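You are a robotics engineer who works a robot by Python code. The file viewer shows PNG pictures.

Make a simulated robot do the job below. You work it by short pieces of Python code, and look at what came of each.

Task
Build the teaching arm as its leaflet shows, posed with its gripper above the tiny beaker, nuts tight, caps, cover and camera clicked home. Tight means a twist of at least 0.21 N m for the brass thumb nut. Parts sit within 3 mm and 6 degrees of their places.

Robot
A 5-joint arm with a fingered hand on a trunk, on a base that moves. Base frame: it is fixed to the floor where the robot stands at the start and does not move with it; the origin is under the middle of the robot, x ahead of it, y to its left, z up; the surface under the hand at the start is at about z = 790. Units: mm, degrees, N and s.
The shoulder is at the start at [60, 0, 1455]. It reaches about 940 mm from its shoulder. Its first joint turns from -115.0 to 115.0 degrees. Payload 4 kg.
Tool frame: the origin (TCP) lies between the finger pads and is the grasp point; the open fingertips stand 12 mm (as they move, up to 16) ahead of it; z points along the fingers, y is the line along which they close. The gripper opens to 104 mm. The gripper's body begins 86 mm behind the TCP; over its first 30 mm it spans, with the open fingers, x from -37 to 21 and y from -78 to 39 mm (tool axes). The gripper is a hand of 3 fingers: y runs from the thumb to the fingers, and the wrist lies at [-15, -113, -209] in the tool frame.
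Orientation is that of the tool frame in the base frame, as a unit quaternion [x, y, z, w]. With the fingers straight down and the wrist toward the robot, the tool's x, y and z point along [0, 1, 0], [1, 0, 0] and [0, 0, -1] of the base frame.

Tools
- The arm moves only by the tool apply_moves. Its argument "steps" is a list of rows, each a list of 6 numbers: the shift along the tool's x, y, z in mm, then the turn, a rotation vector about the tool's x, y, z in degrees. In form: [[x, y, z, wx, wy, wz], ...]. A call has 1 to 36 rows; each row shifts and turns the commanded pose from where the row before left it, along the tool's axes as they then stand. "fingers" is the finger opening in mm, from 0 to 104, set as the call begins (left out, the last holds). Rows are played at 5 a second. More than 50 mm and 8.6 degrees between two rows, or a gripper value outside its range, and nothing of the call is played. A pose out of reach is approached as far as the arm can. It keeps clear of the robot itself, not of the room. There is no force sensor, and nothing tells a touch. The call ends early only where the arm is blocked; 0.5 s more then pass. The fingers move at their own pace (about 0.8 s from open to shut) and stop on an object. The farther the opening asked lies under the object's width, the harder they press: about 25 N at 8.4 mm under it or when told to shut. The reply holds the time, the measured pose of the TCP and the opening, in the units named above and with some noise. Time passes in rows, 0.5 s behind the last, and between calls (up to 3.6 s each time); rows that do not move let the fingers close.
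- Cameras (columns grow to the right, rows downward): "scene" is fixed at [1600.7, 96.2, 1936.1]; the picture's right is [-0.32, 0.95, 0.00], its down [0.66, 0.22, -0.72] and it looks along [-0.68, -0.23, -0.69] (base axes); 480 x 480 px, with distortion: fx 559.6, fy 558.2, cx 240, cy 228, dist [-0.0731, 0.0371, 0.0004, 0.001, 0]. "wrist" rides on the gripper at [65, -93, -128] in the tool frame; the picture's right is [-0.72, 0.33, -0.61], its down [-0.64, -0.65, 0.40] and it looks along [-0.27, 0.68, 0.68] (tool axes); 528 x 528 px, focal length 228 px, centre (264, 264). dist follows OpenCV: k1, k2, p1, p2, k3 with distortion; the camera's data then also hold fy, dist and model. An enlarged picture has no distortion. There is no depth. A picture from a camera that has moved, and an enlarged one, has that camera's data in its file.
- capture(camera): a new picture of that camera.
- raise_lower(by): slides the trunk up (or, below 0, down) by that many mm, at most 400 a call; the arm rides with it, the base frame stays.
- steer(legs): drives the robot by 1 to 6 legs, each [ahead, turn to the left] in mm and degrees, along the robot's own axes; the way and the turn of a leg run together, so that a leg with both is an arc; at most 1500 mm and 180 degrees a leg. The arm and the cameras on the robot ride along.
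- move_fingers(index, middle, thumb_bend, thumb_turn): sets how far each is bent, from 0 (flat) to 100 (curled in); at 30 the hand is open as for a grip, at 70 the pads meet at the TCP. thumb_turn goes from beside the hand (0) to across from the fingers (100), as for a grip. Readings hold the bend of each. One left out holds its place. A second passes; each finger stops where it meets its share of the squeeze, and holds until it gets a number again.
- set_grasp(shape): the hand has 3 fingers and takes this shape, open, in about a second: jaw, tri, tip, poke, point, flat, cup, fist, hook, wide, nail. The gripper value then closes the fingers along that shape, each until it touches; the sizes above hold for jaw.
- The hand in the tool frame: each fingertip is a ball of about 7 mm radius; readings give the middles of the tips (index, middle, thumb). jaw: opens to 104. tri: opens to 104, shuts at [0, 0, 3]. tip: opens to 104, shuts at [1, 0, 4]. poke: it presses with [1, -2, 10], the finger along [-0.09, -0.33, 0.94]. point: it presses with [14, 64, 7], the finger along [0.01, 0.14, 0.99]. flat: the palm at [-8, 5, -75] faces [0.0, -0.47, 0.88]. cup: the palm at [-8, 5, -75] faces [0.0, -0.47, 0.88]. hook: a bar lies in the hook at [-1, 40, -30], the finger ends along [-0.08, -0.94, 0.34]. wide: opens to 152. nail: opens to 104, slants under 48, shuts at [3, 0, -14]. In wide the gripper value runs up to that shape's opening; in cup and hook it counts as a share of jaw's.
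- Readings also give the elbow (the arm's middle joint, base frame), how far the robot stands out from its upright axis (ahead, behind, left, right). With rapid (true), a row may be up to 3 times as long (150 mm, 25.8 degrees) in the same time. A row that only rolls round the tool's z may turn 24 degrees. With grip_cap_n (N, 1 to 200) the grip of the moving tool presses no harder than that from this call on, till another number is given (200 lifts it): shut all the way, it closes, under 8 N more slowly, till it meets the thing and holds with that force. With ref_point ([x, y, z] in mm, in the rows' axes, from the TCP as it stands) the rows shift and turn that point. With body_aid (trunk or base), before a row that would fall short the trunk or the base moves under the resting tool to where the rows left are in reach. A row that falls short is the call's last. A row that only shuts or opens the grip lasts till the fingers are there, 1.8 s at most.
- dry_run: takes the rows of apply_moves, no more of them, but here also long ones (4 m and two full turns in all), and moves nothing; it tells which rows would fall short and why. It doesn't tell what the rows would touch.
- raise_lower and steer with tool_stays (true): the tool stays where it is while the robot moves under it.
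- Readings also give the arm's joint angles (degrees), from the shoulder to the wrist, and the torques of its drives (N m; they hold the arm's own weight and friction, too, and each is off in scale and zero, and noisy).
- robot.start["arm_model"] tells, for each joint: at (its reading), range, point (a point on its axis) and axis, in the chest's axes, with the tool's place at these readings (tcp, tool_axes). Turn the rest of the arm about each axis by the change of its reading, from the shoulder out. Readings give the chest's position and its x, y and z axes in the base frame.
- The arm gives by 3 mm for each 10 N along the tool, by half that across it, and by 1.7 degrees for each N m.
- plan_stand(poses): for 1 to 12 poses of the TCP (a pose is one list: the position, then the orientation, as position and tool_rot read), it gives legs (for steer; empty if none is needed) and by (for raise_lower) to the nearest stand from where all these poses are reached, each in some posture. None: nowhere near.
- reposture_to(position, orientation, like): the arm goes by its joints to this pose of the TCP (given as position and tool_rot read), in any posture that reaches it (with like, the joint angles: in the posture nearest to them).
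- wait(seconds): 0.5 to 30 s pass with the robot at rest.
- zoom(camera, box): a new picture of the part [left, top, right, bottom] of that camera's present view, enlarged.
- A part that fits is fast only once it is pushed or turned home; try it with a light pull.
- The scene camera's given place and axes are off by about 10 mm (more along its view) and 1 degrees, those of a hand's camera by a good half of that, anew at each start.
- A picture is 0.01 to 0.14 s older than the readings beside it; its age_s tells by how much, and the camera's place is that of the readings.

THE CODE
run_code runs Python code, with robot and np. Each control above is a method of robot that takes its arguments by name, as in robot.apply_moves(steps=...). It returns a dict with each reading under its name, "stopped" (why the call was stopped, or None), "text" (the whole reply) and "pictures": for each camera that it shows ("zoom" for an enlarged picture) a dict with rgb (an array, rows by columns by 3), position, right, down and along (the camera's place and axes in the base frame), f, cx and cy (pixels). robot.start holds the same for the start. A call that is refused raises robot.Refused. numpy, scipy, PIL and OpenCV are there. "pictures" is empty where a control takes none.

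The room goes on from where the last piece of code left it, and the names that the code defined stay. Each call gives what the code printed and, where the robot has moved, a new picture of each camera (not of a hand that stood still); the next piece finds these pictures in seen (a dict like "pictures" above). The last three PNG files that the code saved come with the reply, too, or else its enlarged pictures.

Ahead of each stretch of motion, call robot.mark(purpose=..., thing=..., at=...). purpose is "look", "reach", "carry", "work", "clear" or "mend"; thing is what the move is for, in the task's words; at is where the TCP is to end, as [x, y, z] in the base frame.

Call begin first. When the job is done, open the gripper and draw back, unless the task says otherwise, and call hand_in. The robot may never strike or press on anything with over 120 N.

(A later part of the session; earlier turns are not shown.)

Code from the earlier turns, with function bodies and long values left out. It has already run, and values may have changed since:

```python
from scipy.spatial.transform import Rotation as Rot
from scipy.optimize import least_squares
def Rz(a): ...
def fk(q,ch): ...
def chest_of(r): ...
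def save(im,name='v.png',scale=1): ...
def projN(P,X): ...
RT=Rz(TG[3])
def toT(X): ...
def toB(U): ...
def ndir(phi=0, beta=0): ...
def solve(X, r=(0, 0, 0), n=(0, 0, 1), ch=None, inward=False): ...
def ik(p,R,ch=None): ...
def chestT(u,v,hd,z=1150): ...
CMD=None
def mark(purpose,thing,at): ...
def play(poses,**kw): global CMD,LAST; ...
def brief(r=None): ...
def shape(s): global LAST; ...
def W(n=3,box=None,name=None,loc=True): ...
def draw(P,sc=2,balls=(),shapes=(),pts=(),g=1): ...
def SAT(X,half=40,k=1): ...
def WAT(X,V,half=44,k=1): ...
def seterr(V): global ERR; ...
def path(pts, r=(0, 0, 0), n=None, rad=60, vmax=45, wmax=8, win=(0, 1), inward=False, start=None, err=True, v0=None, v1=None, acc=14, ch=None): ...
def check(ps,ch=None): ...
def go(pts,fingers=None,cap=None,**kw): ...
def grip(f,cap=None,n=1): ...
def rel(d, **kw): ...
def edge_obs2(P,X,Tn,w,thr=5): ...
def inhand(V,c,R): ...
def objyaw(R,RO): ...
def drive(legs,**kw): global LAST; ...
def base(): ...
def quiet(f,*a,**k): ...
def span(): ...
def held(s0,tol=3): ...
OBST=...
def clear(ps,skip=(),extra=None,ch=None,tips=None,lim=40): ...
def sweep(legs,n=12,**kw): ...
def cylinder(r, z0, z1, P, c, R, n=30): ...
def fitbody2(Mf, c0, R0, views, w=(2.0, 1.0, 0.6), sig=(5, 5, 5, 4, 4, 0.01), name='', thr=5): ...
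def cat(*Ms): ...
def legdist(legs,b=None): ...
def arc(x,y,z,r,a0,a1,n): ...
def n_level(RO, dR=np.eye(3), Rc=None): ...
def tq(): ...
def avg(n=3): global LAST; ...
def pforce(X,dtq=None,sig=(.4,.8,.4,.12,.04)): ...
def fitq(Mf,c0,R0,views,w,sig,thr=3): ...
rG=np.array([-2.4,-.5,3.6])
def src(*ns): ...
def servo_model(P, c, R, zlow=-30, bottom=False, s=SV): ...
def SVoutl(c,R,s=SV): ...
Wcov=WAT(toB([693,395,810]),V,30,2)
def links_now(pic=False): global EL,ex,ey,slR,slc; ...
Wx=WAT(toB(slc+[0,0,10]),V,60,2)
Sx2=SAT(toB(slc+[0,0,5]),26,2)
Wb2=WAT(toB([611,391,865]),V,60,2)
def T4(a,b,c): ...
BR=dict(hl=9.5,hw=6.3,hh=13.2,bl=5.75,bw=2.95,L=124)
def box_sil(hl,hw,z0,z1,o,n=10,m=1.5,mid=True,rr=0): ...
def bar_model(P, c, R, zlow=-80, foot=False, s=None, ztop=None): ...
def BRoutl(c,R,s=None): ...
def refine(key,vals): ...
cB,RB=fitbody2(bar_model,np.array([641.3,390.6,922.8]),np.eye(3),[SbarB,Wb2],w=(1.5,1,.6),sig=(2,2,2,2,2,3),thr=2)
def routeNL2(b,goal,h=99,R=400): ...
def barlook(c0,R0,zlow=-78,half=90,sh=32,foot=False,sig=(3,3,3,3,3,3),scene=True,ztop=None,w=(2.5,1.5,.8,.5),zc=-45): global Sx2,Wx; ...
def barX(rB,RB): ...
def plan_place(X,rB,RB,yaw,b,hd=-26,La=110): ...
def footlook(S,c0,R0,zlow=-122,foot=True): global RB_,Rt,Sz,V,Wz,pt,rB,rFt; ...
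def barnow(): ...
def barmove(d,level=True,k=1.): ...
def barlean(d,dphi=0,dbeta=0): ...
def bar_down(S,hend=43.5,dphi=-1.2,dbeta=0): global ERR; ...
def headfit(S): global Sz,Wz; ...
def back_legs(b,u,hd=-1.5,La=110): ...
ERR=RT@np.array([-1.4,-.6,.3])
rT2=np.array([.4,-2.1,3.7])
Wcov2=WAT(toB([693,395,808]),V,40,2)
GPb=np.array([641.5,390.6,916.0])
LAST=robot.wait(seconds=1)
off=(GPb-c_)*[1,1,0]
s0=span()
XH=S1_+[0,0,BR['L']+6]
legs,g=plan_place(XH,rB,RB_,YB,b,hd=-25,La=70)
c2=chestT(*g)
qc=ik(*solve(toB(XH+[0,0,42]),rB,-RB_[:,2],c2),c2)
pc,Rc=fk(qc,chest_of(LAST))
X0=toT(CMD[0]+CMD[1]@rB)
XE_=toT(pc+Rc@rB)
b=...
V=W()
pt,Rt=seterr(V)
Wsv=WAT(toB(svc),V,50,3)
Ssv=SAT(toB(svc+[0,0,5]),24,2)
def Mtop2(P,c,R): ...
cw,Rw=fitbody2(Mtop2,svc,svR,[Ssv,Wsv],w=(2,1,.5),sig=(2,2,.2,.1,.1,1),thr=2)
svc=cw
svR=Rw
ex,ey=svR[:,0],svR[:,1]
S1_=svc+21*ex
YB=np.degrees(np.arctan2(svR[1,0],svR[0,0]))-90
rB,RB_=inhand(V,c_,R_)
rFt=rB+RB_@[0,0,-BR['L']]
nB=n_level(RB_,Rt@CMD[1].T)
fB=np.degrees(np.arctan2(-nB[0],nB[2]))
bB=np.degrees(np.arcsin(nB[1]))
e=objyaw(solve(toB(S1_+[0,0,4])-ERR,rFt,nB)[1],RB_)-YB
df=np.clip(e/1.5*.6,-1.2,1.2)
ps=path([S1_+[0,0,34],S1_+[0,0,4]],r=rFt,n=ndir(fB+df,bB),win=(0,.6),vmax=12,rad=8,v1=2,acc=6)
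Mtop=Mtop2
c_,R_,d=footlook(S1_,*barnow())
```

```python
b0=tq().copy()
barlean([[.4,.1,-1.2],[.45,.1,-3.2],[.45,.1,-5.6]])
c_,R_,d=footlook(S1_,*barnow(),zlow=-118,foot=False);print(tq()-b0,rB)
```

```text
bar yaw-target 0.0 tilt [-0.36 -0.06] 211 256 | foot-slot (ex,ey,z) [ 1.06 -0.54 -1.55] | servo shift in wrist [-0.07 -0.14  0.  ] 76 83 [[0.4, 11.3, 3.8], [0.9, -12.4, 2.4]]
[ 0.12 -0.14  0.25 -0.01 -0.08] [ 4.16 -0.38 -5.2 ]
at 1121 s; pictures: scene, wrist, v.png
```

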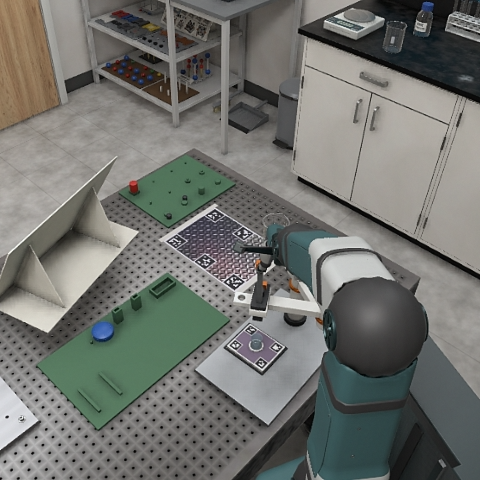

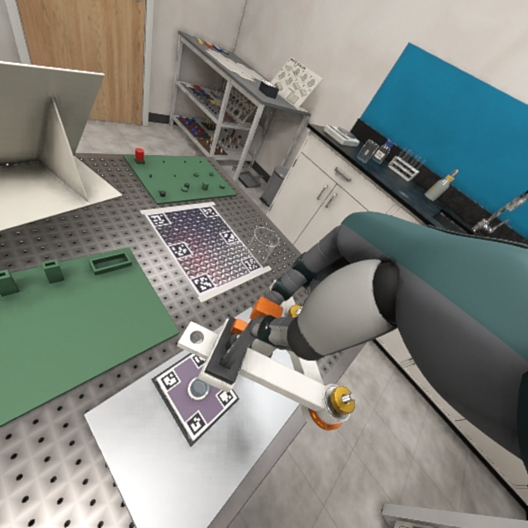

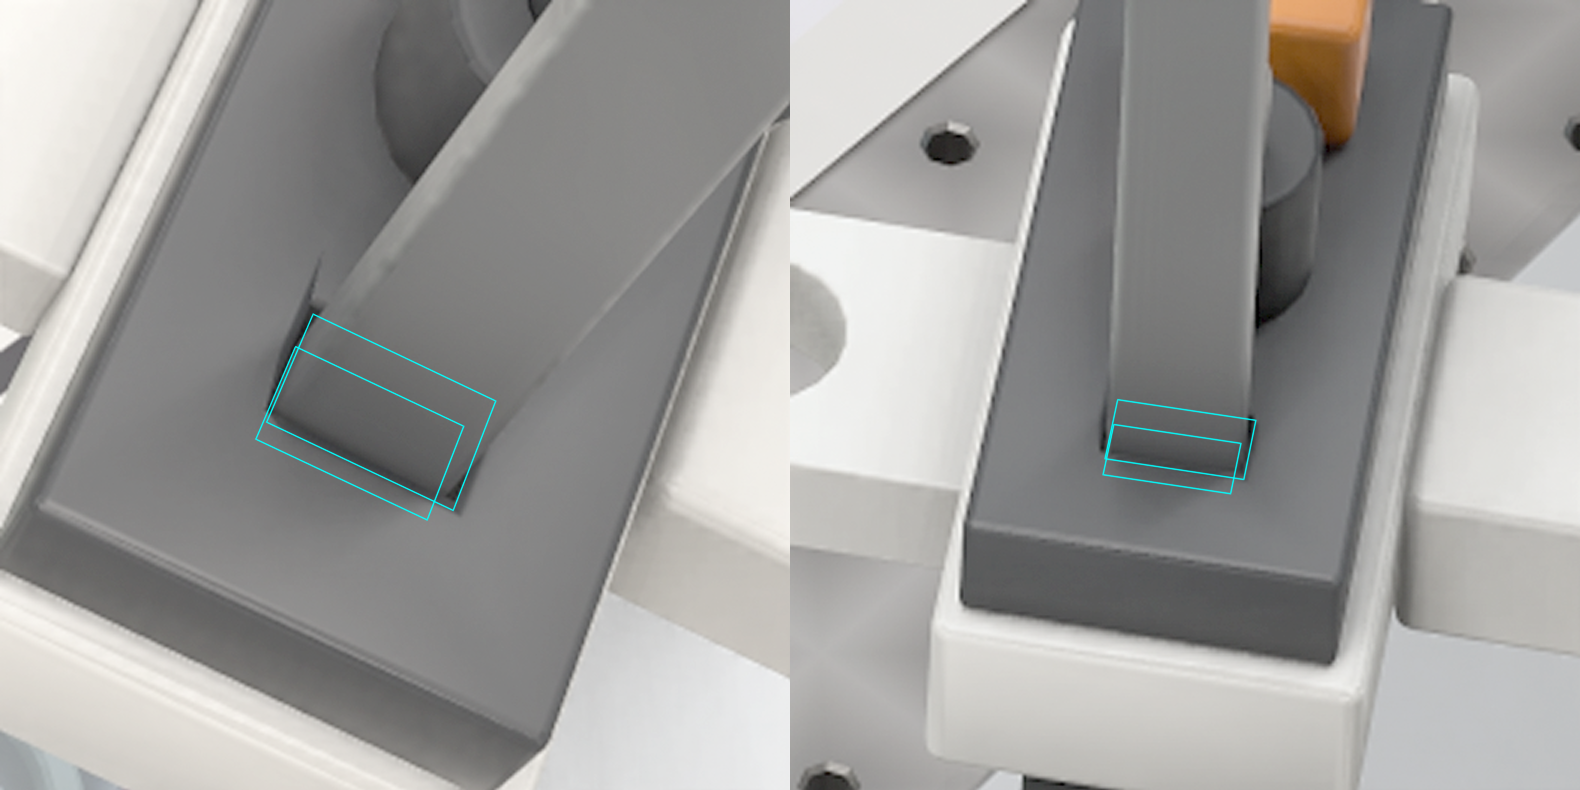

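```python
ps=bar_down(S1_,hend=45.3,dphi=0,dbeta=0)
play(ps);print(tq()-b0,LAST['fingertips'])
V=W();pt,Rt=seterr(V);print('bar top',svR.T@(toT(pt+Rt@rB)-S1_))
Wz0=WAT(toB(svc+[0,0,20]),V,70,2)
if abs(span()-s0)<3 and LAST['stopped'] is None:
    mark('clear','finger bar',CMD[0]+[0,0,45])
    grip(30,None,3)
    rel([[0,0,45]],vmax=22,v0=8);brief()
    V=W();pt,Rt=seterr(V);hc1,hR1=headfit(S1_)
```

```text
rows 11 q range [105.56  -1.79 129.16  -5.16  24.28] [105.81   7.47 134.08   9.02  24.28] ok
tips end [array([ 473.2,  705.8, 1036.8]), array([ 493.8,  717.4, 1036.7])]
[ 0.21 -2.32  0.76 -0.08 -0.07] [[0.4, 11.3, 3.8], [-7.3, -2.7, -58.0], [0.0, -12.5, 2.5]]
locate n 79 rms 0.22 shift(T) [-1.16 -1.06 -1.88] rot [ 0.04 -0.09 -0.05]
true T [ 483.1   712.62 1039.67] ERR(T) [-0.52 -1.77 -0.2 ] rot err(T) [-0.12 -0.11  0.08]
bar top [ 0.5  -0.41 45.46]
t 1127 T [ 484.86  715.83 1084.  ] gap 29.6 q [105.8   1.4 131.9   3.1  24.3] yawT -150.4 tips [[-0.3, 22.0, 3.8], [-9.3, -3.8, -47.7], [-0.2, -22.9, 2.6]] bend [58.0, 93.0, 59.0, 100.0]
   meas-cmd (T) [ 1.24  1.43 -0.87] rot [ 0.04 -0.01  0.01] tq [ -0.45 -14.3   -5.32  -0.71   0.04]
locate n 99 rms 0.28 shift(T) [-1.36 -1.95 -0.69] rot [ 0.05 -0.14  0.  ]
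true T [ 483.35  713.15 1084.54] ERR(T) [-0.27 -1.24 -0.33] rot err(T) [-0.17 -0.07  0.08]
head - slot [-0.21 -0.94 16.08] yaw -58.7 79 88
at 1127 s; pictures: scene, wrist, v.png
```

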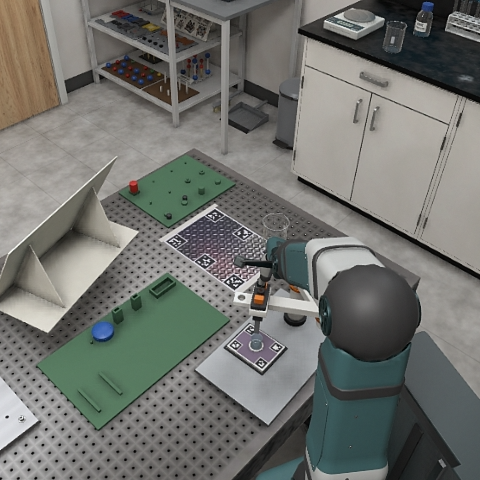

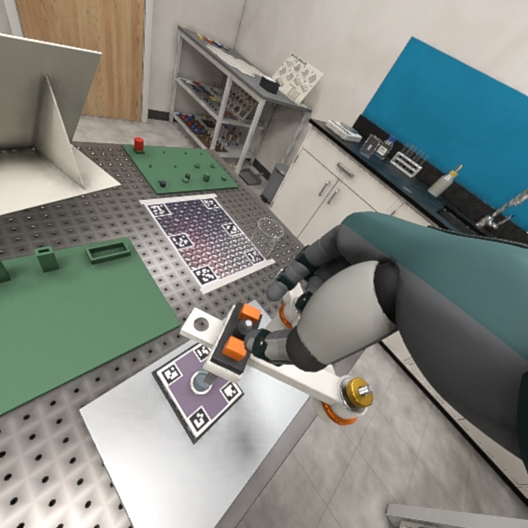

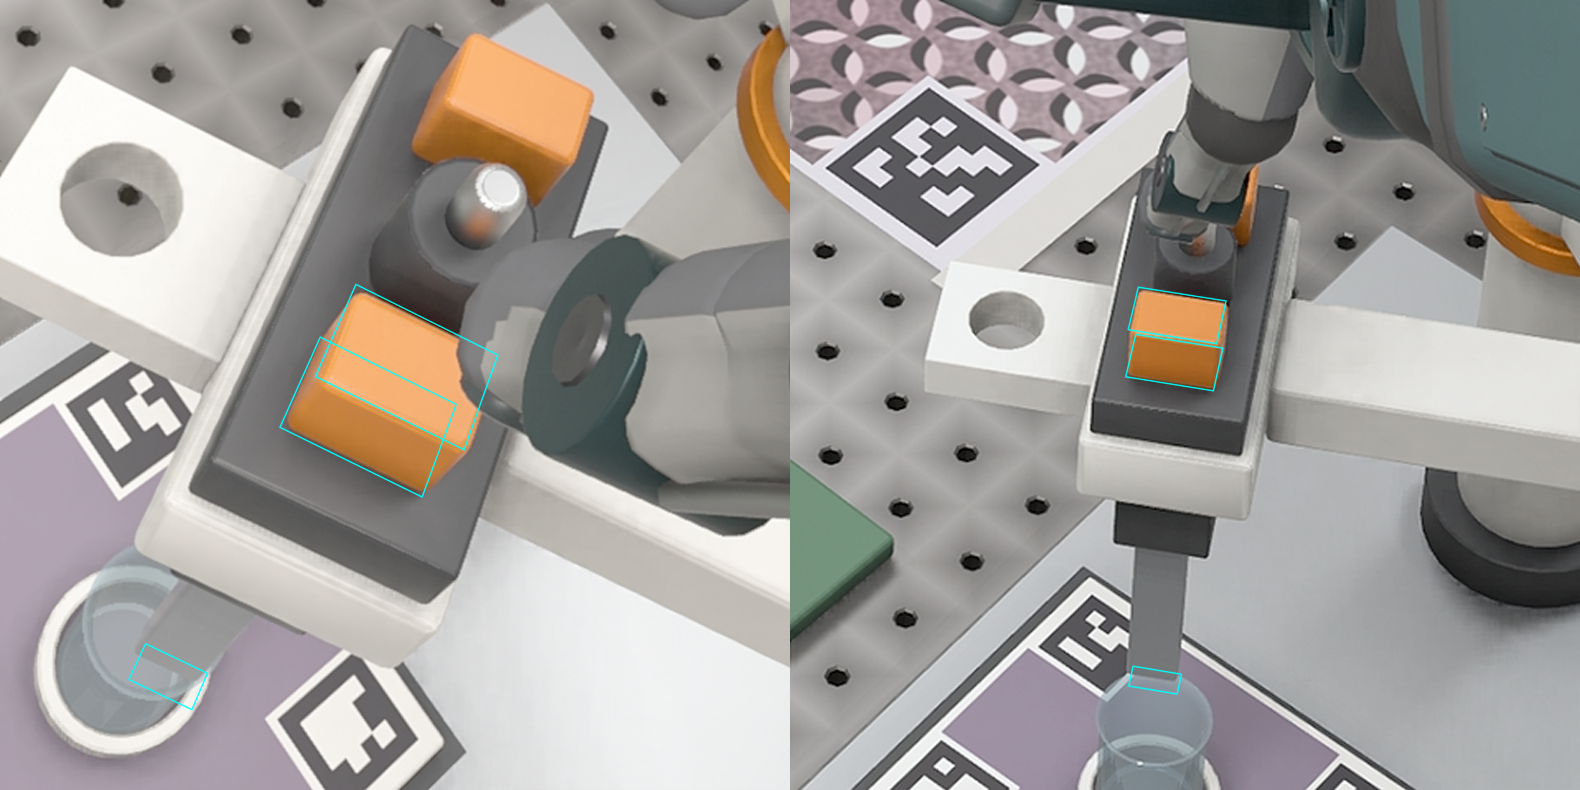

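```python
OBST['head1']=(*S1_[:2],890,1016,11)
Scov=SAT(toB([700,395,808]),20,2)
save(np.hstack([draw(Scov,1.65,g=.8)[:790,:790],draw(Wcov2,1.5,g=.8)[:790,:790]]),'a.png')
save(np.hstack([draw(Wcov,1.5,g=.8)[:790,:790],draw(Wb2,1.5,g=.8)[:790,:790]]),'b.png')
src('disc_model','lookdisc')
```

```text
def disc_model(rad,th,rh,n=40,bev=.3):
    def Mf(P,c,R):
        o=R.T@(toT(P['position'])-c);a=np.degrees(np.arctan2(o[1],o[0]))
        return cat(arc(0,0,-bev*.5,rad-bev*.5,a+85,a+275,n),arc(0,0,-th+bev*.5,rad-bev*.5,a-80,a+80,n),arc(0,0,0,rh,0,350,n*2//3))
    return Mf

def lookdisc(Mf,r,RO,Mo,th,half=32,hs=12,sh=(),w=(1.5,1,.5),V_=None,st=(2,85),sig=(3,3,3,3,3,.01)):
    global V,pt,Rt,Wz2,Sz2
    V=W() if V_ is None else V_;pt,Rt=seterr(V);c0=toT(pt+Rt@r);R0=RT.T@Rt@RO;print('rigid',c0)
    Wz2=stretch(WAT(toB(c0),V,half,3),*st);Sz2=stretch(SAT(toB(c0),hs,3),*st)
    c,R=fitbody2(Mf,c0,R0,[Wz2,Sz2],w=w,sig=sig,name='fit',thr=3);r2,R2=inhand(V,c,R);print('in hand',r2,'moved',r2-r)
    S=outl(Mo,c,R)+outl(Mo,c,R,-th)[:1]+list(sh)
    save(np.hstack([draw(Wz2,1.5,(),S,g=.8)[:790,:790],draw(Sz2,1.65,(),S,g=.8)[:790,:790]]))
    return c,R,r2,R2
at 1127 s; pictures: a.png, b.png
```

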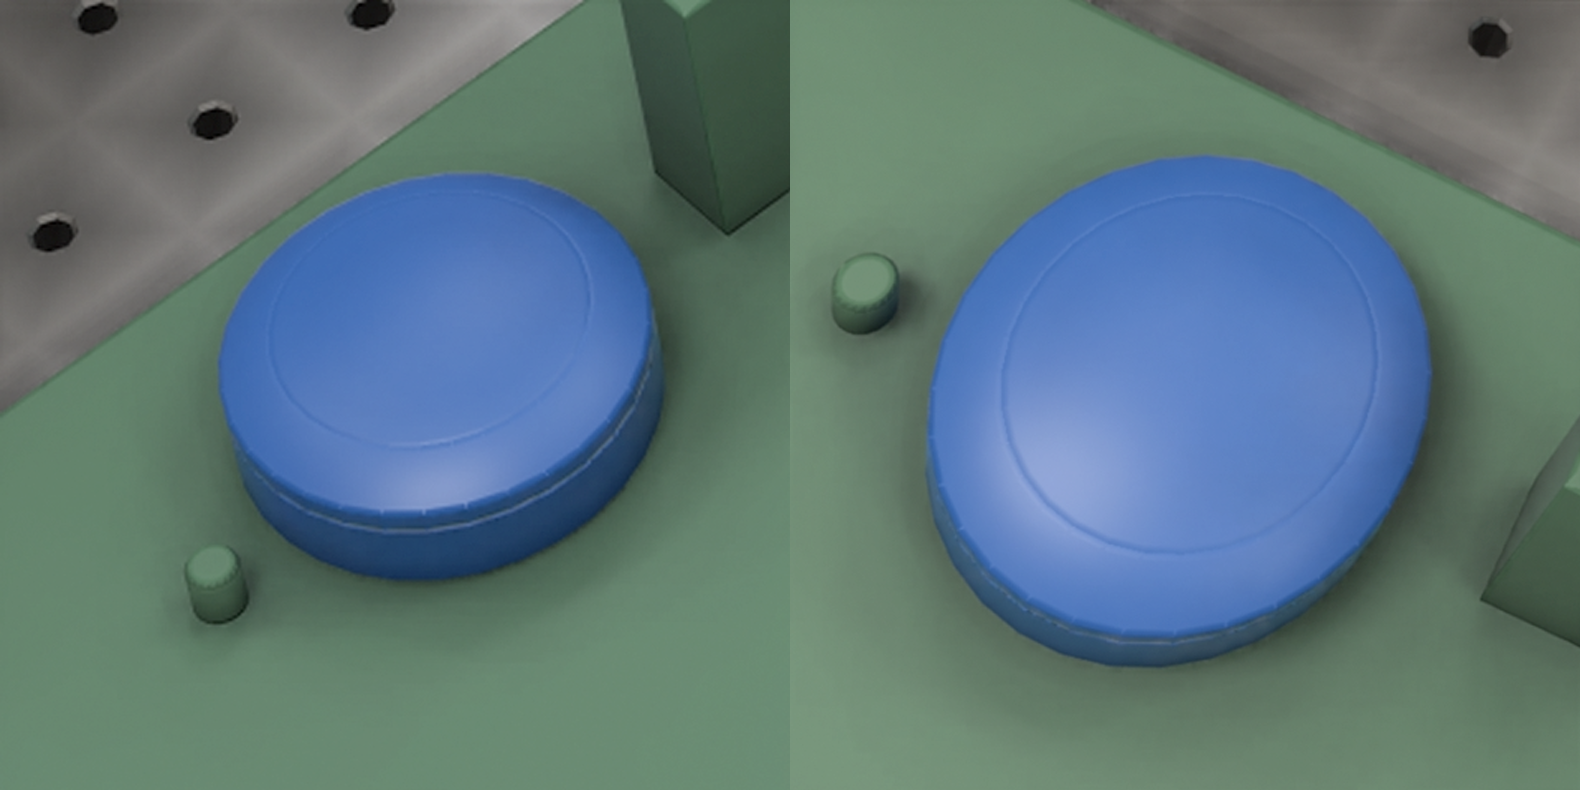

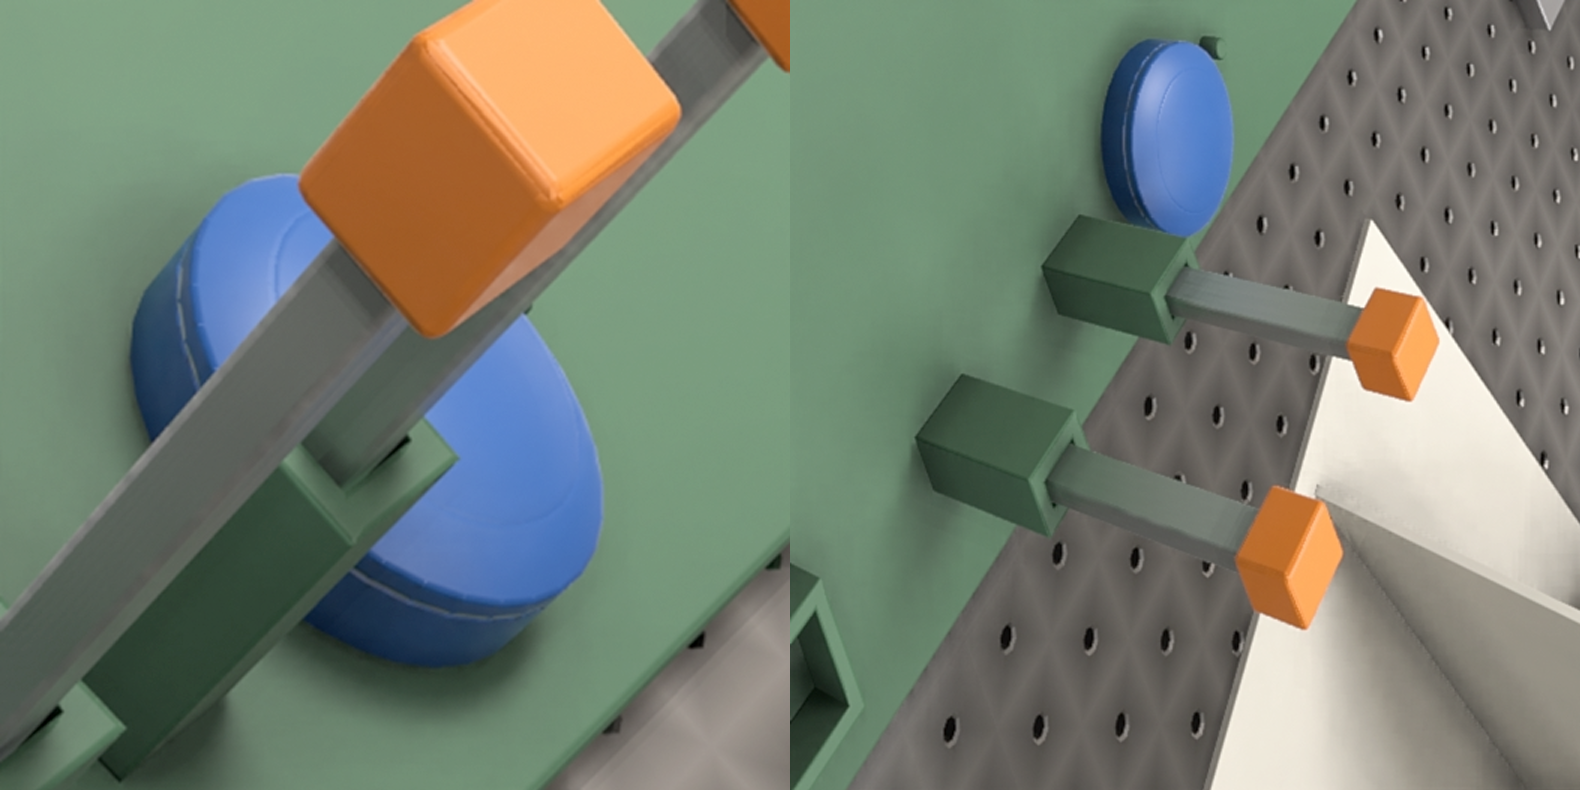

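```python
CV=dict(r=27.5,hs=10.5,h=13.3,rr=20,hr=16.5,rb=27.3)
def cover_model(P,c,R,s=None):
    # origin: middle of the underside
    s=s or CV;o=R.T@(toT(P['position'])-c);a=np.degrees(np.arctan2(o[1],o[0]))
    return cat(arc(0,0,0.1,s['rb'],a-70,a+70,40),arc(0,0,s['hs'],s['r'],a-65,a+65,30),arc(0,0,s['h'],s['r']-.2,a+95,a+265,50),arc(0,0,s['hr'],s['rr'],0,355,50))
def obs_fit(Mf,S,keys,c0,R0,views,ws=(2.5,1.5,.8,.5),sig=(3,3,3,2,2),ssig=2):
    x=np.zeros(5+len(keys));sg=np.r_[sig,[ssig]*len(keys)]
    def tf(x): return c0+x[:3],Rot.from_rotvec(np.radians([x[3],x[4],0])).as_matrix()@R0,dict(S,**{k:S[k]+x[5+i] for i,k in enumerate(keys)})
    for ww in ws:
        c,R,s=tf(x);E=[]
        for P in views:
            X,Tn=Mf(P,c,R,s);sc=P['f']/((toB(c)-P['position'])@P['along']);e,n,ok=edge_obs2(P,toB(c+X@R.T),Tn@R.T@RT.T,max(2,np.round(ww*sc)),2);E.append((e,n,ok,sc))
        def f(x):
            c2,R2,s=tf(x)
            return np.concatenate([(((projN(P,toB(c2+Mf(P,c,R,s)[0]@R2.T))-e)*n).sum(1))[ok]/sc/.15 for P,(e,n,ok,sc) in zip(views,E)]+[x/sg])
        o=least_squares(f,x,loss='cauchy');x=o.x
    c,R,s=tf(x);r=np.abs(o.fun[:-len(x)])*.15;print(c.round(2),'tilt',np.degrees(R[:2,2]).round(2),{k:round(v,2) for k,v in s.items()},(r<.25).sum(),len(r));return c,R,s
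def CVoutl(c,R,s=None):
    s=s or CV;return [('x',toB(c+arc(0,0,z,r,0,360,72)[0]@R.T)) for z,r in((0,s['rb']),(s['hs'],s['r']),(s['h'],s['r']-.2),(s['hr'],s['rr']))]
VC=[Scov,Wcov2,Wb2]
best=None
for o in([0,0],[1.5,0],[-1.5,0],[0,1.5],[0,-1.5]):
    r=fitq(cover_model,np.array([693+o[0],395+o[1],798]),np.eye(3),VC,(4,2.5,1.5,1),(4,4,.01,.01,.01,.01),thr=2)
    if best is None or r[2]>best[2]: best=r
print(best[0],best[2:])
cvc,cvR,CV=obs_fit(cover_model,CV,list(CV),best[0],np.eye(3),VC,sig=(3,3,.3,1,1))
save(np.hstack([draw(Scov,1.65,(),CVoutl(cvc,cvR),g=.8)[:790,:790],draw(Wcov2,1.5,(),CVoutl(cvc,cvR),g=.8)[:790,:790]]))
```

```text
[693.19 394.08 798.28] (203, 466)
[693.18 394.46 798.45] tilt [-0.22  0.85] {'r': np.float64(26.94), 'hs': np.float64(11.06), 'h': np.float64(13.44), 'rr': np.float64(19.77), 'hr': np.float64(19.03), 'rb': np.float64(26.76)} 359 444
at 1127 s; pictures: v.png
```

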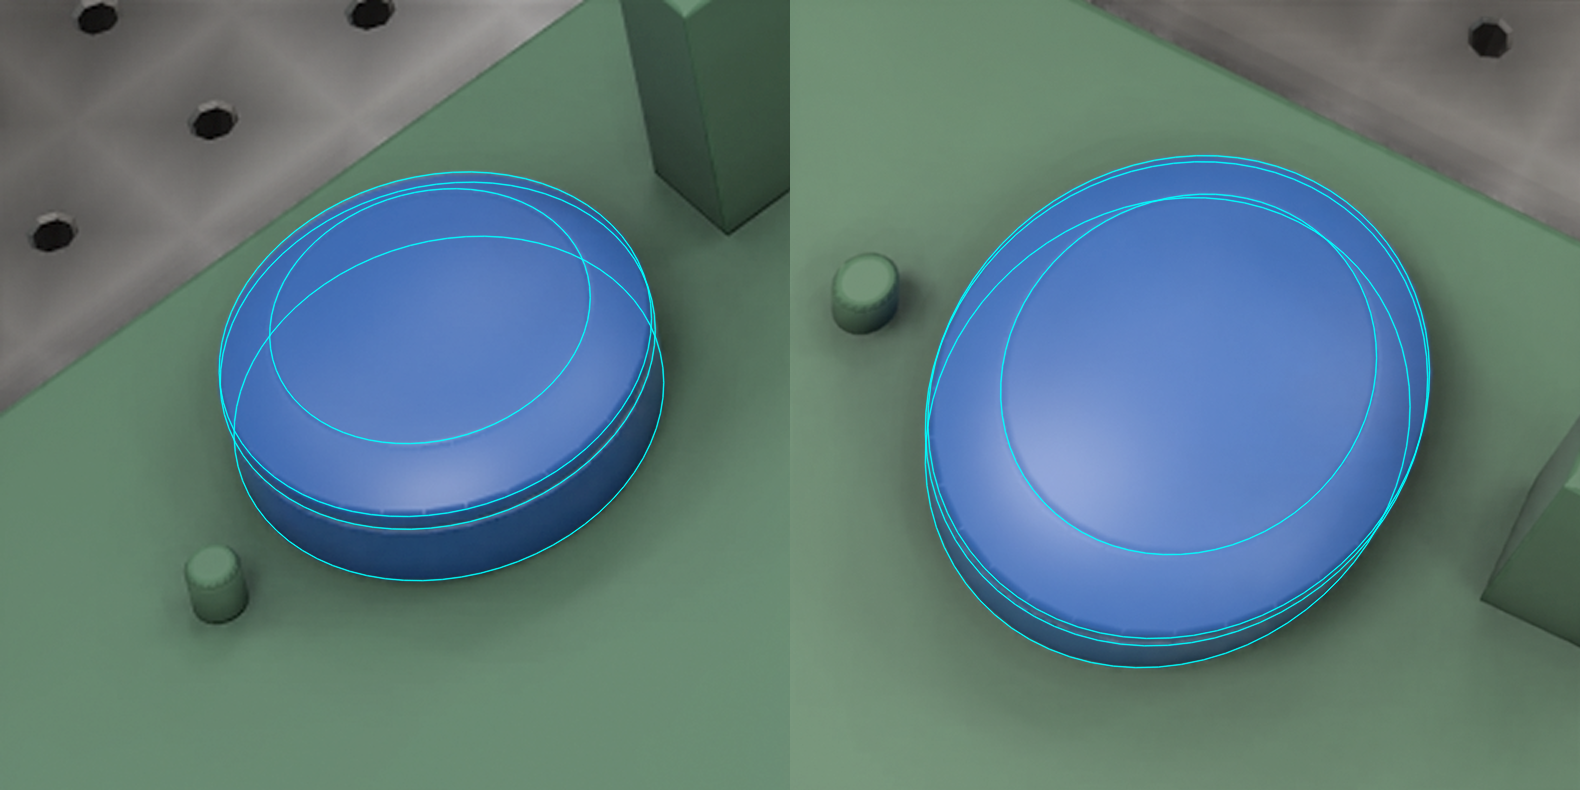

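```python
CV={k:float(v) for k,v in CV.items()};cvc=np.array([693.2,394.4,798.2]);GPc=cvc+[0,0,9.8]
OBST['cover']=(*cvc[:2],797,819,27);OBST['pin']=(733,400,797,806,4)
mark('reach','cover',toB(GPc))
shape('jaw')
ERR=RT@np.array([-1.8,-.5,1.5])
TJ=[[6,43,4],[-11,43,4],[0,-43,3]]
ps=path([[560,610,1070],GPc+[0,0,130],GPc+[0,0,32]],r=rG,n=ndir(0,-.8),win=(0,.7),rad=90,v1=3)
if check(ps) and clear(ps,tips=TJ)>8:
    play(ps,fingers=72);brief()
V=W();pt,Rt=seterr(V)
def cvlook(c0,R0,half=70,sh=24,sig=(3,3,3,3,3,.01),w=(2.5,1.5,.8,.5),extra=[]):
    global Wx,Sx2
    Wx=WAT(toB(c0+[0,0,10]),V,half,3);Sx2=SAT(toB(c0+[0,0,8]),sh,2)
    c,R,n,m=fitq(cover_model,c0,R0,[Sx2,Wx],w,sig,thr=2);print('cover',c.round(2),'tilt',np.degrees(R[:2,2]).round(2),n,m)
    B=[(pt+Rt@np.array(t),7) for t in LAST['fingertips']]
    save(np.hstack([draw(Wx,790/Wx['rgb'].shape[0],B,CVoutl(c,R)+extra,g=.8)[:790,:790],draw(Sx2,1.65,B,CVoutl(c,R)+extra,g=.8)[:790,:790]]));return c,R
c_,R_=cvlook(cvc,np.eye(3),sig=(3,3,.3,.3,.3,.01))
```

```text
rows 16 q range [72.23  1.67 76.1   3.03  0.  ] [105.81  60.89 131.62  10.61  24.28] ok
clear {'fingB': (32, 16, 11), 'cover': (17, 16, 12)}
t 1132 T [696.32 395.01 841.7 ] gap 73.0 q [72.2 60.8 76.2  5.3  0.1] yawT -97.7 tips [[5.9, 42.6, 4.0], [-11.1, 42.6, 3.4], [0.0, -43.3, 2.8]] bend [42.0, 42.0, 42.0, 99.0]
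   meas-cmd (T) [-1.    0.87 -0.41] rot [-0.02 -0.1  -0.13] tq [ -0.5  -31.62  -4.87  -0.6    0.04]
locate n 46 rms 0.34 shift(T) [-2.39 -0.5   0.78] rot [-0.01 -0.13 -0.05]
true T [695.25 393.48 843.1 ] ERR(T) [-2.07 -0.66  1.  ] rot err(T) [-0.05 -0.19 -0.02]
cover [692.92 394.3  798.2 ] tilt [ 1.05 -0.07] 225 270
at 1132 s; pictures: scene, wrist, v.png
```

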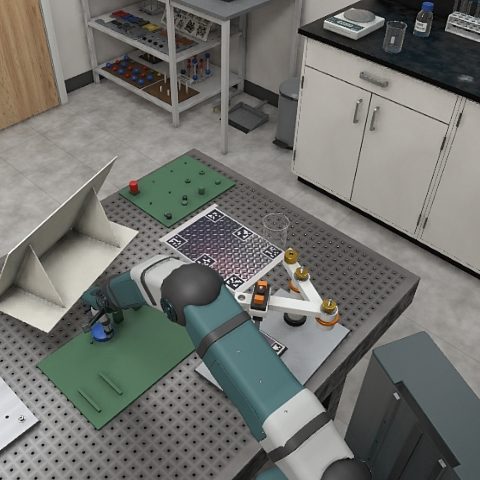

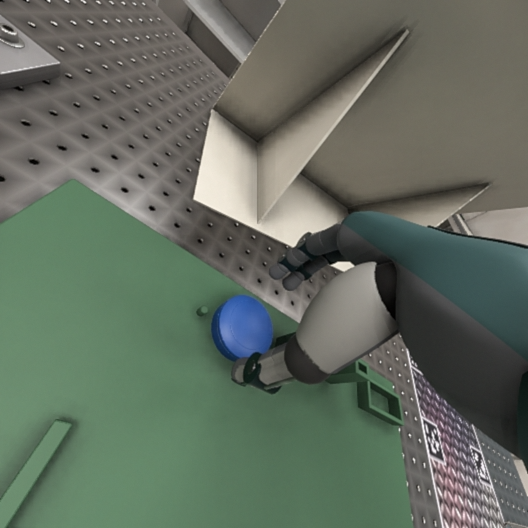

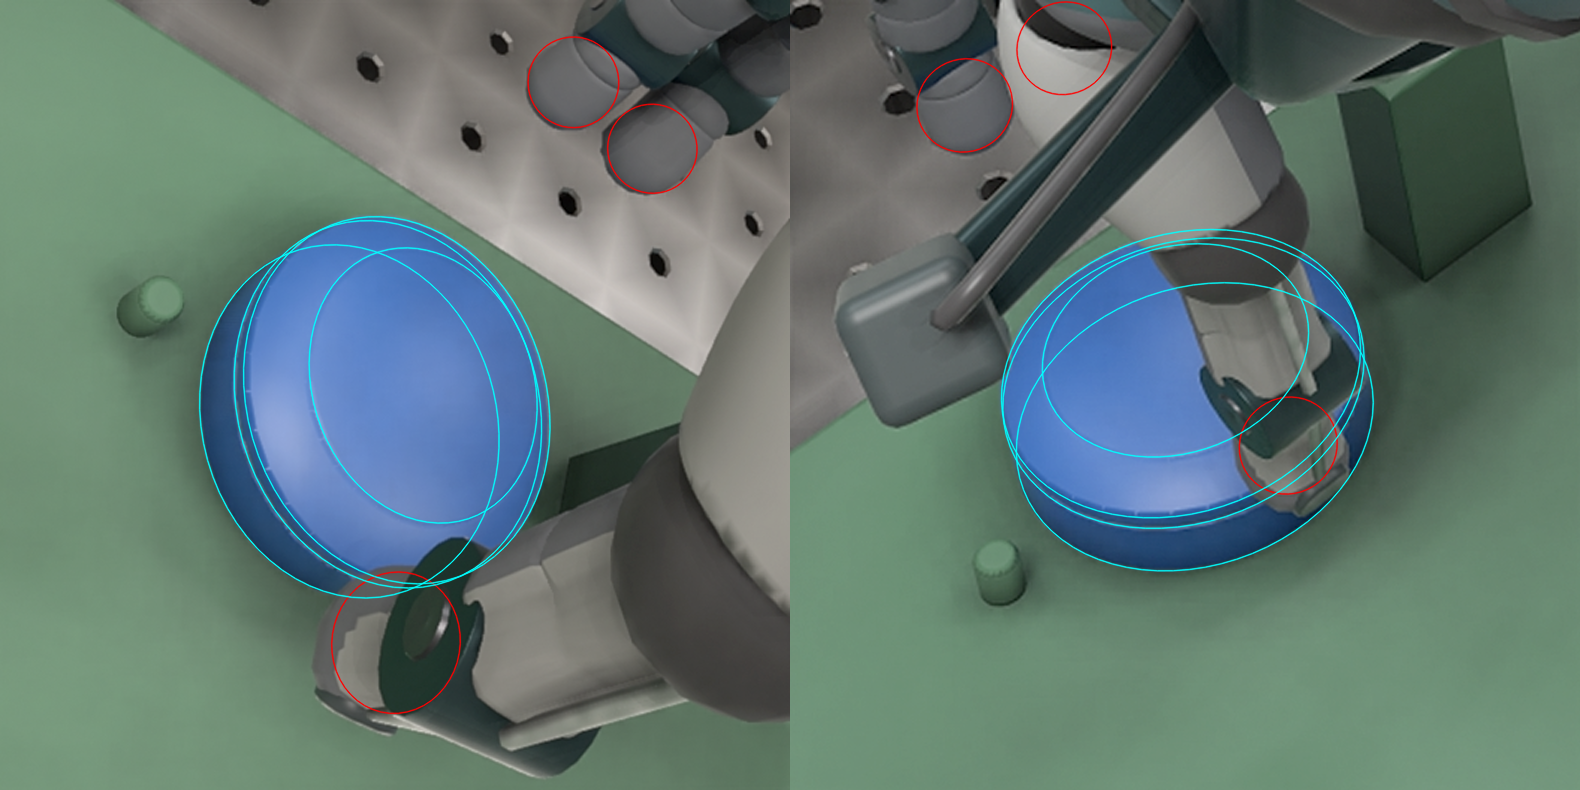

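```python
Sst=SAT(toB(svc+[0,0,12]),18,2)
rCv=np.array([-2.4,.2,3.5]);GPc=np.array([693.1,394.4,798.2+9.7])
go([GPc],r=rCv,vmax=13,v1=2.5)
V=W();pt,Rt=seterr(V);g=toT(pt+Rt@rCv);print('off',g-GPc)
if abs((g-GPc)[2])>.9: rel([0,0,(GPc-g)[2]],vmax=4)
grip(30,10,3);LAST=robot.wait(seconds=1);brief()
V=W();pt,Rt=seterr(V);c_,R_=cvlook(cvc,np.eye(3));rV,RV=inhand(V,c_,R_);print(rV);s0=span()
if 55<s0<68 and abs(c_[2]-798.2)<2:
    mark('carry','cover',toB(svc+[0,0,28]))
    rel([[0,0,10],[0,0,60]],vmax=16,v0=3);brief()
    V=W();pt,Rt=seterr(V);c_,R_=cvlook(toT(pt+Rt@rV),RT.T@Rt@RV);rV,RV=inhand(V,c_,R_);print(rV)
```

```text
locate n 35 rms 0.28 shift(T) [-3.14  0.61  1.41] rot [-0.02 -0.26 -0.12]
true T [696.77 395.23 811.29] ERR(T) [-0.81  0.24  0.89] rot err(T) [ 0.06 -0.24  0.02]
off [ 1.27  0.9  -0.12]
t 1135 T [698.57 395.33 810.7 ] gap 44.7 q [72.1 64.5 74.8  2.9  0.2] yawT -97.6 tips [[5.5, 28.4, 4.0], [-11.1, 29.9, 4.1], [0.0, -32.3, 2.9]] bend [53.0, 53.0, 53.0, 100.0]
   meas-cmd (T) [1.   0.34 0.3 ] rot [ 0.11 -0.2  -0.01] tq [ -0.42 -32.21  -5.3   -0.61   0.01]
locate n 34 rms 0.27 shift(T) [-3.08  0.57  1.33] rot [-0.01 -0.25 -0.12]
true T [696.76 395.06 811.46] ERR(T) [-0.82  0.07  1.06] rot err(T) [ 0.03 -0.24  0.03]
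cover [693.   395.51 798.5 ] tilt [0.41 0.48] 177 214
[-3.83 -0.13 12.95]
t 1137 T [696.54 395.76 870.9 ] gap 44.7 q [72.2 57.2 77.8  7.2  0.2] yawT -97.7 tips [[6.1, 28.5, 4.0], [-11.1, 29.9, 4.1], [0.0, -32.3, 2.9]] bend [53.0, 53.0, 53.0, 100.0]
   meas-cmd (T) [-1.04  0.77  0.5 ] rot [ 0.1  -0.09 -0.14] tq [  0.1  -31.59  -5.23  -0.51   0.06]
locate n 61 rms 0.34 shift(T) [-2.87 -1.15  1.35] rot [-0.03 -0.05  0.02]
true T [696.08 394.46 871.48] ERR(T) [-1.49 -0.53  1.08] rot err(T) [-0.08 -0.21  0.  ]
cover [692.76 395.43 859.21] tilt [-0.81  0.28] 179 203
[-3.47 -0.7  12.25]
at 1137 s; pictures: scene, wrist, v.png
```

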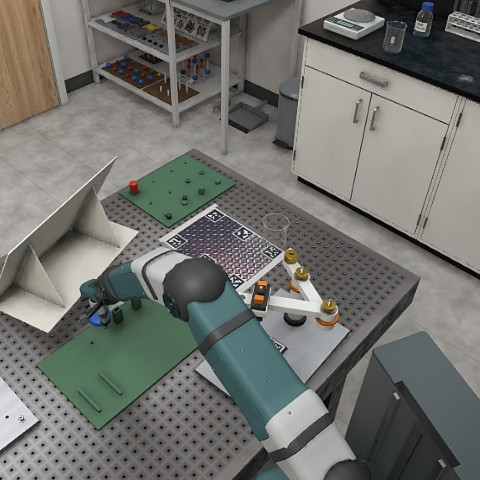

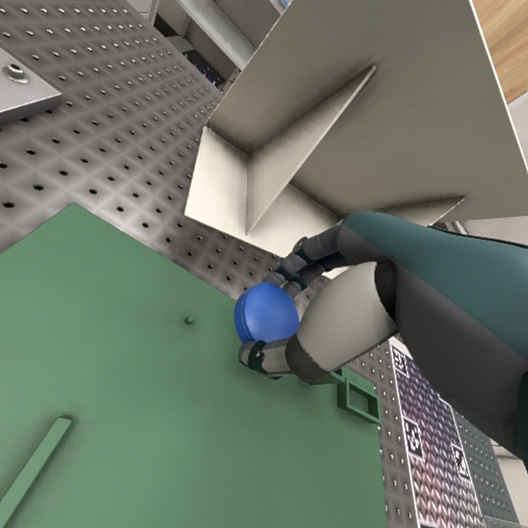

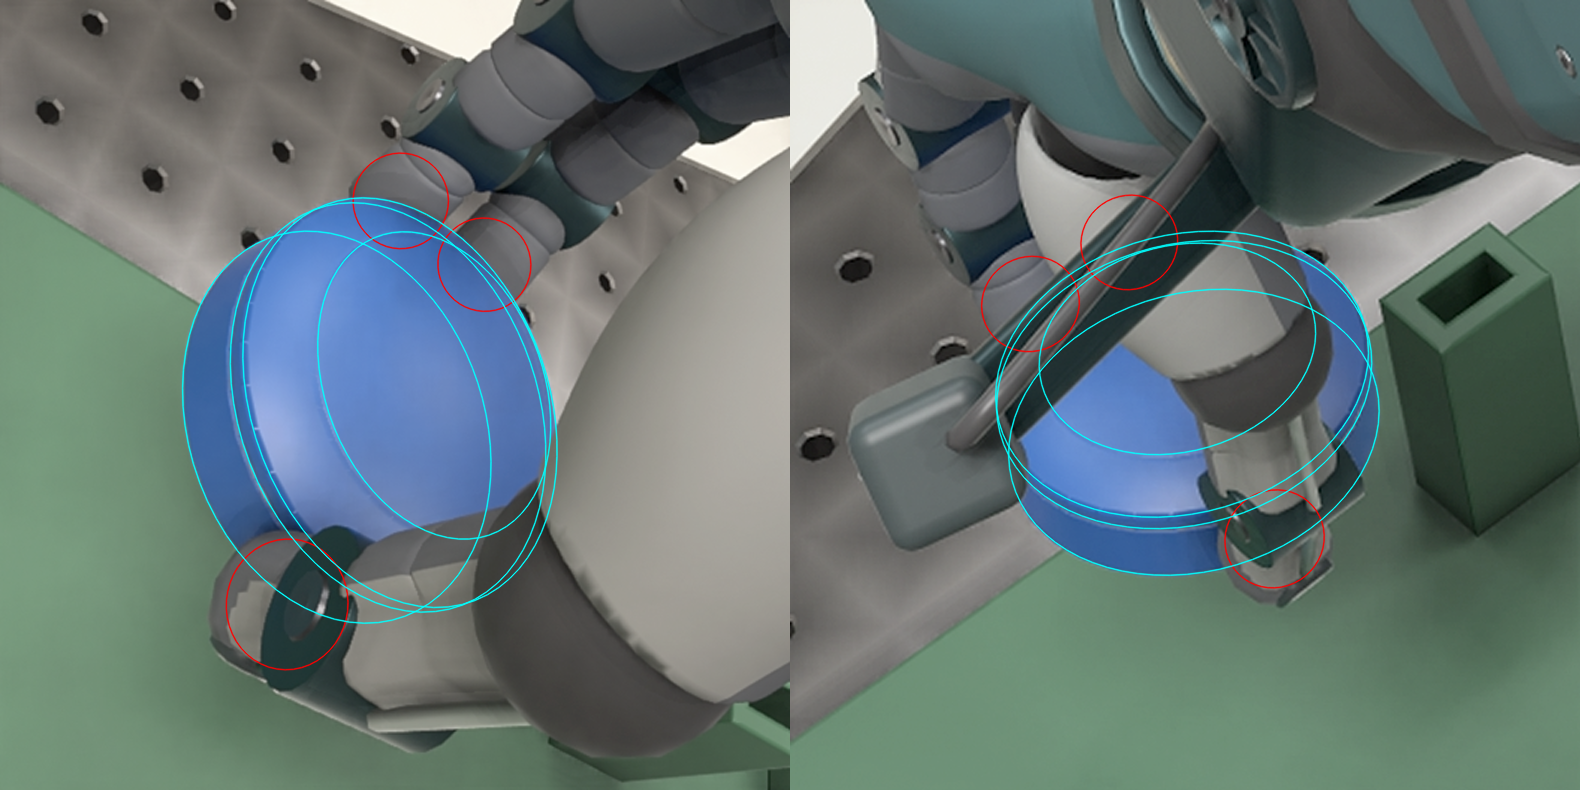

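```python
Mst=lambda P,c,R:cat(arc(0,0,0,2.7,0,355,30),cylinder(3.8,-9,-2.5,P,c,R,8),arc(0,0,-11,8.5,0,355,40))
ST,_,n,m=max([fitq(Mst,svc+25.5*svR[:,2]+o,np.eye(3),[Sst],(1.2,.7,.4),(2,2,.001,.001,.001,.001),thr=2) for o in([0,0,0],ex,-ex,ey,-ey)],key=lambda r:r[2]);print(ST,n,m,svc+25.5*svR[:,2])
nV=n_level(RV,Rt@CMD[1].T);print(nV)
CVX=[[*(rV+RV@[a,b,9]),13] for a,b in((15,0),(-15,0),(0,15),(0,-15))]
ERR=RT@np.array([-.8,-1.5,0])
ps=path([[670,420,1000],[560,600,1075],ST+[0,0,32],ST+[0,0,7]],r=rV,n=nV,rad=60,v1=2.5,vmax=42,acc=11)
if check(ps) and clear(ps,extra=CVX,skip=('cover',))>1:
    play(ps);held(s0,4);brief()
V=W();pt,Rt=seterr(V)
c_,R_=cvlook(toT(pt+Rt@rV),RT.T@Rt@RV,half=80,sh=26,extra=SVoutl(svc,svR)[::2]);rV,RV=inhand(V,c_,R_);print(rV,'cover - stud',svR.T@(c_-ST))
```

```text
[ 465.12  699.4  1025.91] 48 54 [ 466.33  700.09 1025.91]
[ 0.01 -0.01  1.  ]
rows 18 q range [72.22  9.29 77.69  7.14 -1.39] [104.29  57.36 123.38  16.4    0.  ] ok
clear {'fingB': (21, 0, 36), 'svstud': (6, 18, 37), 'svboss': (15, 18, 37), 'svfl0': (29, 18, 38), 'svfl1': (29, 18, 35), 'svfl2': (29, 18, 35), 'head2': (13, 18, 38), 'head1': (13, 18, 37)}
t 1141 T [ 468.23  699.37 1042.2 ] gap 44.8 q [104.3  11.5 123.5   7.4  -1.4] yawT -128.6 tips [[6.1, 28.5, 4.0], [-11.1, 29.9, 4.1], [0.3, -32.9, 2.5]] bend [54.0, 53.0, 53.0, 100.0]
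   meas-cmd (T) [-0.19  1.18 -2.91] rot [ 0.1  -0.03 -0.09] tq [ -0.39 -18.24  -5.2   -0.66  -0.01]
locate n 77 rms 0.25 shift(T) [-0.83 -1.87  0.43] rot [-0.09 -0.14  0.05]
true T [ 467.34  696.46 1043.51] ERR(T) [-1.08 -1.73 -1.6 ] rot err(T) [-0.03 -0.17 -0.  ]
cover [ 465.51  699.71 1032.08] tilt [-0.19  1.14] 182 222
[-3.32 -1.51 11.46] cover - stud [0.48 0.15 6.17]
at 1141 s; pictures: scene, wrist, v.png
```

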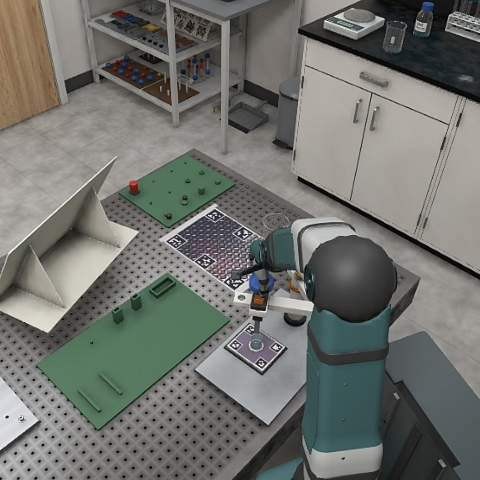

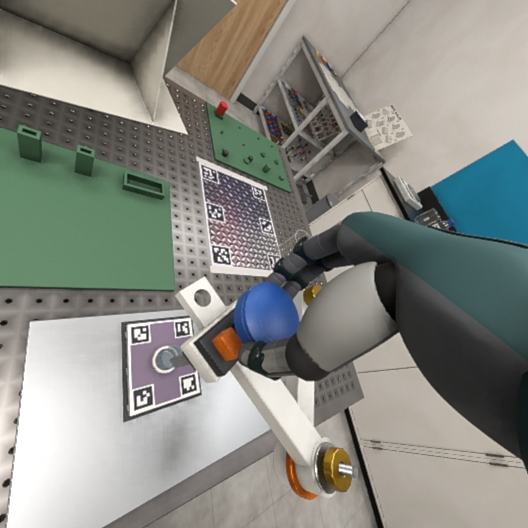

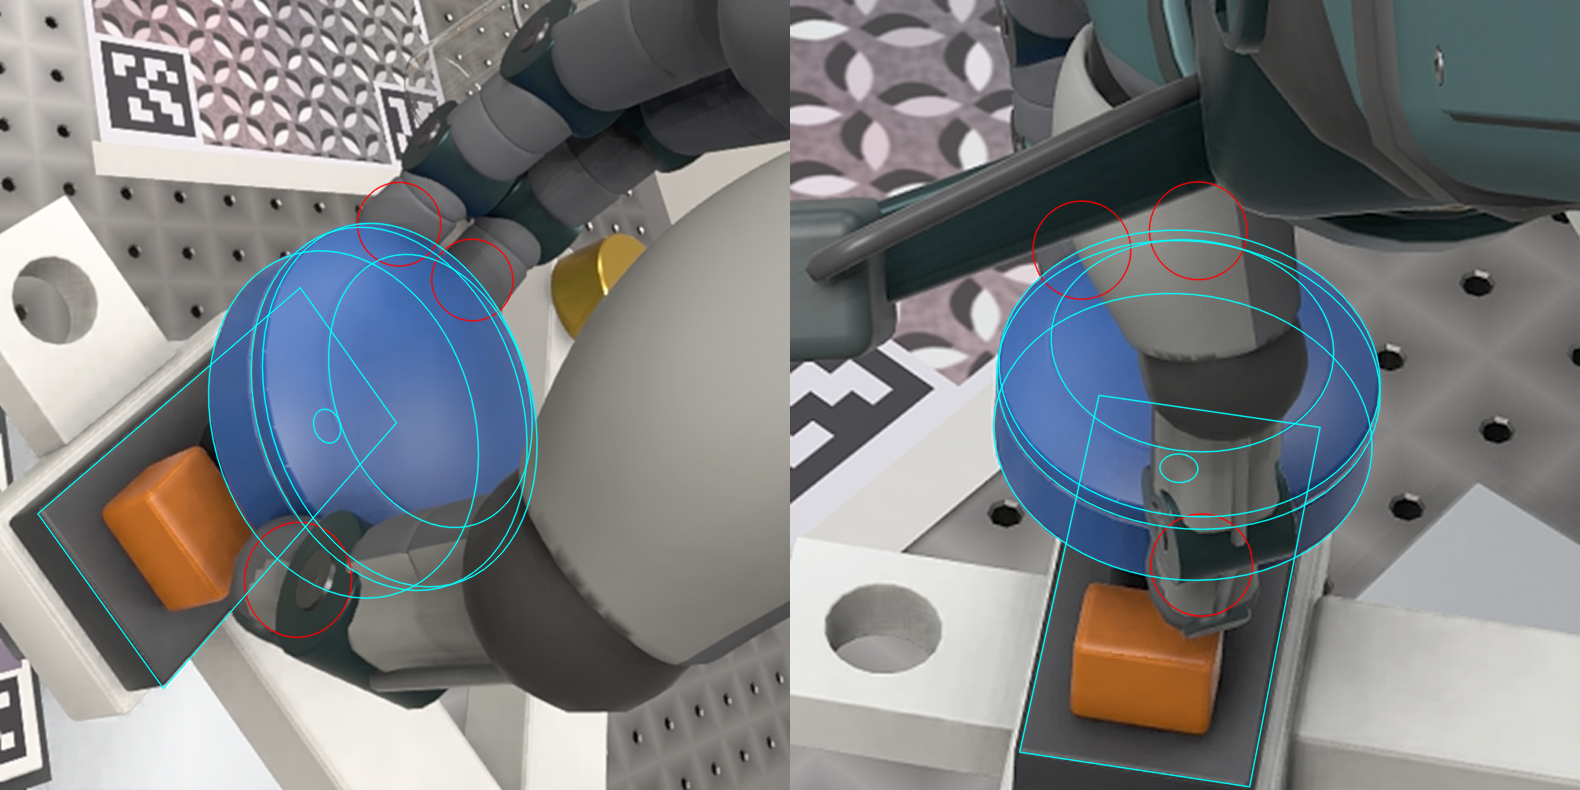

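```python
ST=np.array([465.35,699.6,1025.7]);svc=svc-.8*ex
b0,_,_=avg(2)
def cvmove(d,n=None):
    p0,R0=CMD;n0=R0.T@[0,0,-1.];n=n0 if n is None else n;X=p0+R0@rV;d=np.atleast_2d(d)
    return play([CMD]+[solve(X+RT@e,rV,n0+(n-n0)*min(1,(i+1)/min(2,len(d)))) for i,e in enumerate(d)])
fix=Rot.from_rotvec(.7*Rot.align_vectors([RT@svR[:,2]],[RT@R_[:,2]])[0].as_rotvec()).as_matrix();nV=(fix@CMD[1]).T@[0,0,-1.]
e=(ST-c_)*[1,1,0]
cvmove([e*.6+[0,0,-2.5],e+[0,0,-5.5],e+[0,0,-8],e+[0,0,-10.5]],nV)
def cvstate(pic=True):
    global V,pt,Rt,c_,R_,rV,RV
    V=quiet(W);pt,Rt=quiet(seterr,V)
    c_,R_=quiet(cvlook,toT(pt+Rt@rV),RT.T@Rt@RV,half=80,sh=26,extra=SVoutl(svc,svR)[:1]);rV,RV=inhand(V,c_,R_)
    print('cover - stud',(svR.T@(c_-ST)).round(2),'tilt',np.degrees(svR.T@R_[:,2])[:2].round(1),'in hand',rV.round(1),'F',pforce(c_)[0].round(1),'ERR',(ERR@RT).round(1),'span %.1f'%span())
cvstate()
```

```text
cover - stud [ 1.22 -0.25 -2.31] tilt [-0.2  0.2] in hand [-3.2 -2.1 10.7] F [ 0.3  0.  -0.2] ERR [-0.5 -1.7 -0.5] span 61.4
at 1143 s; pictures: scene, wrist, v.png
```

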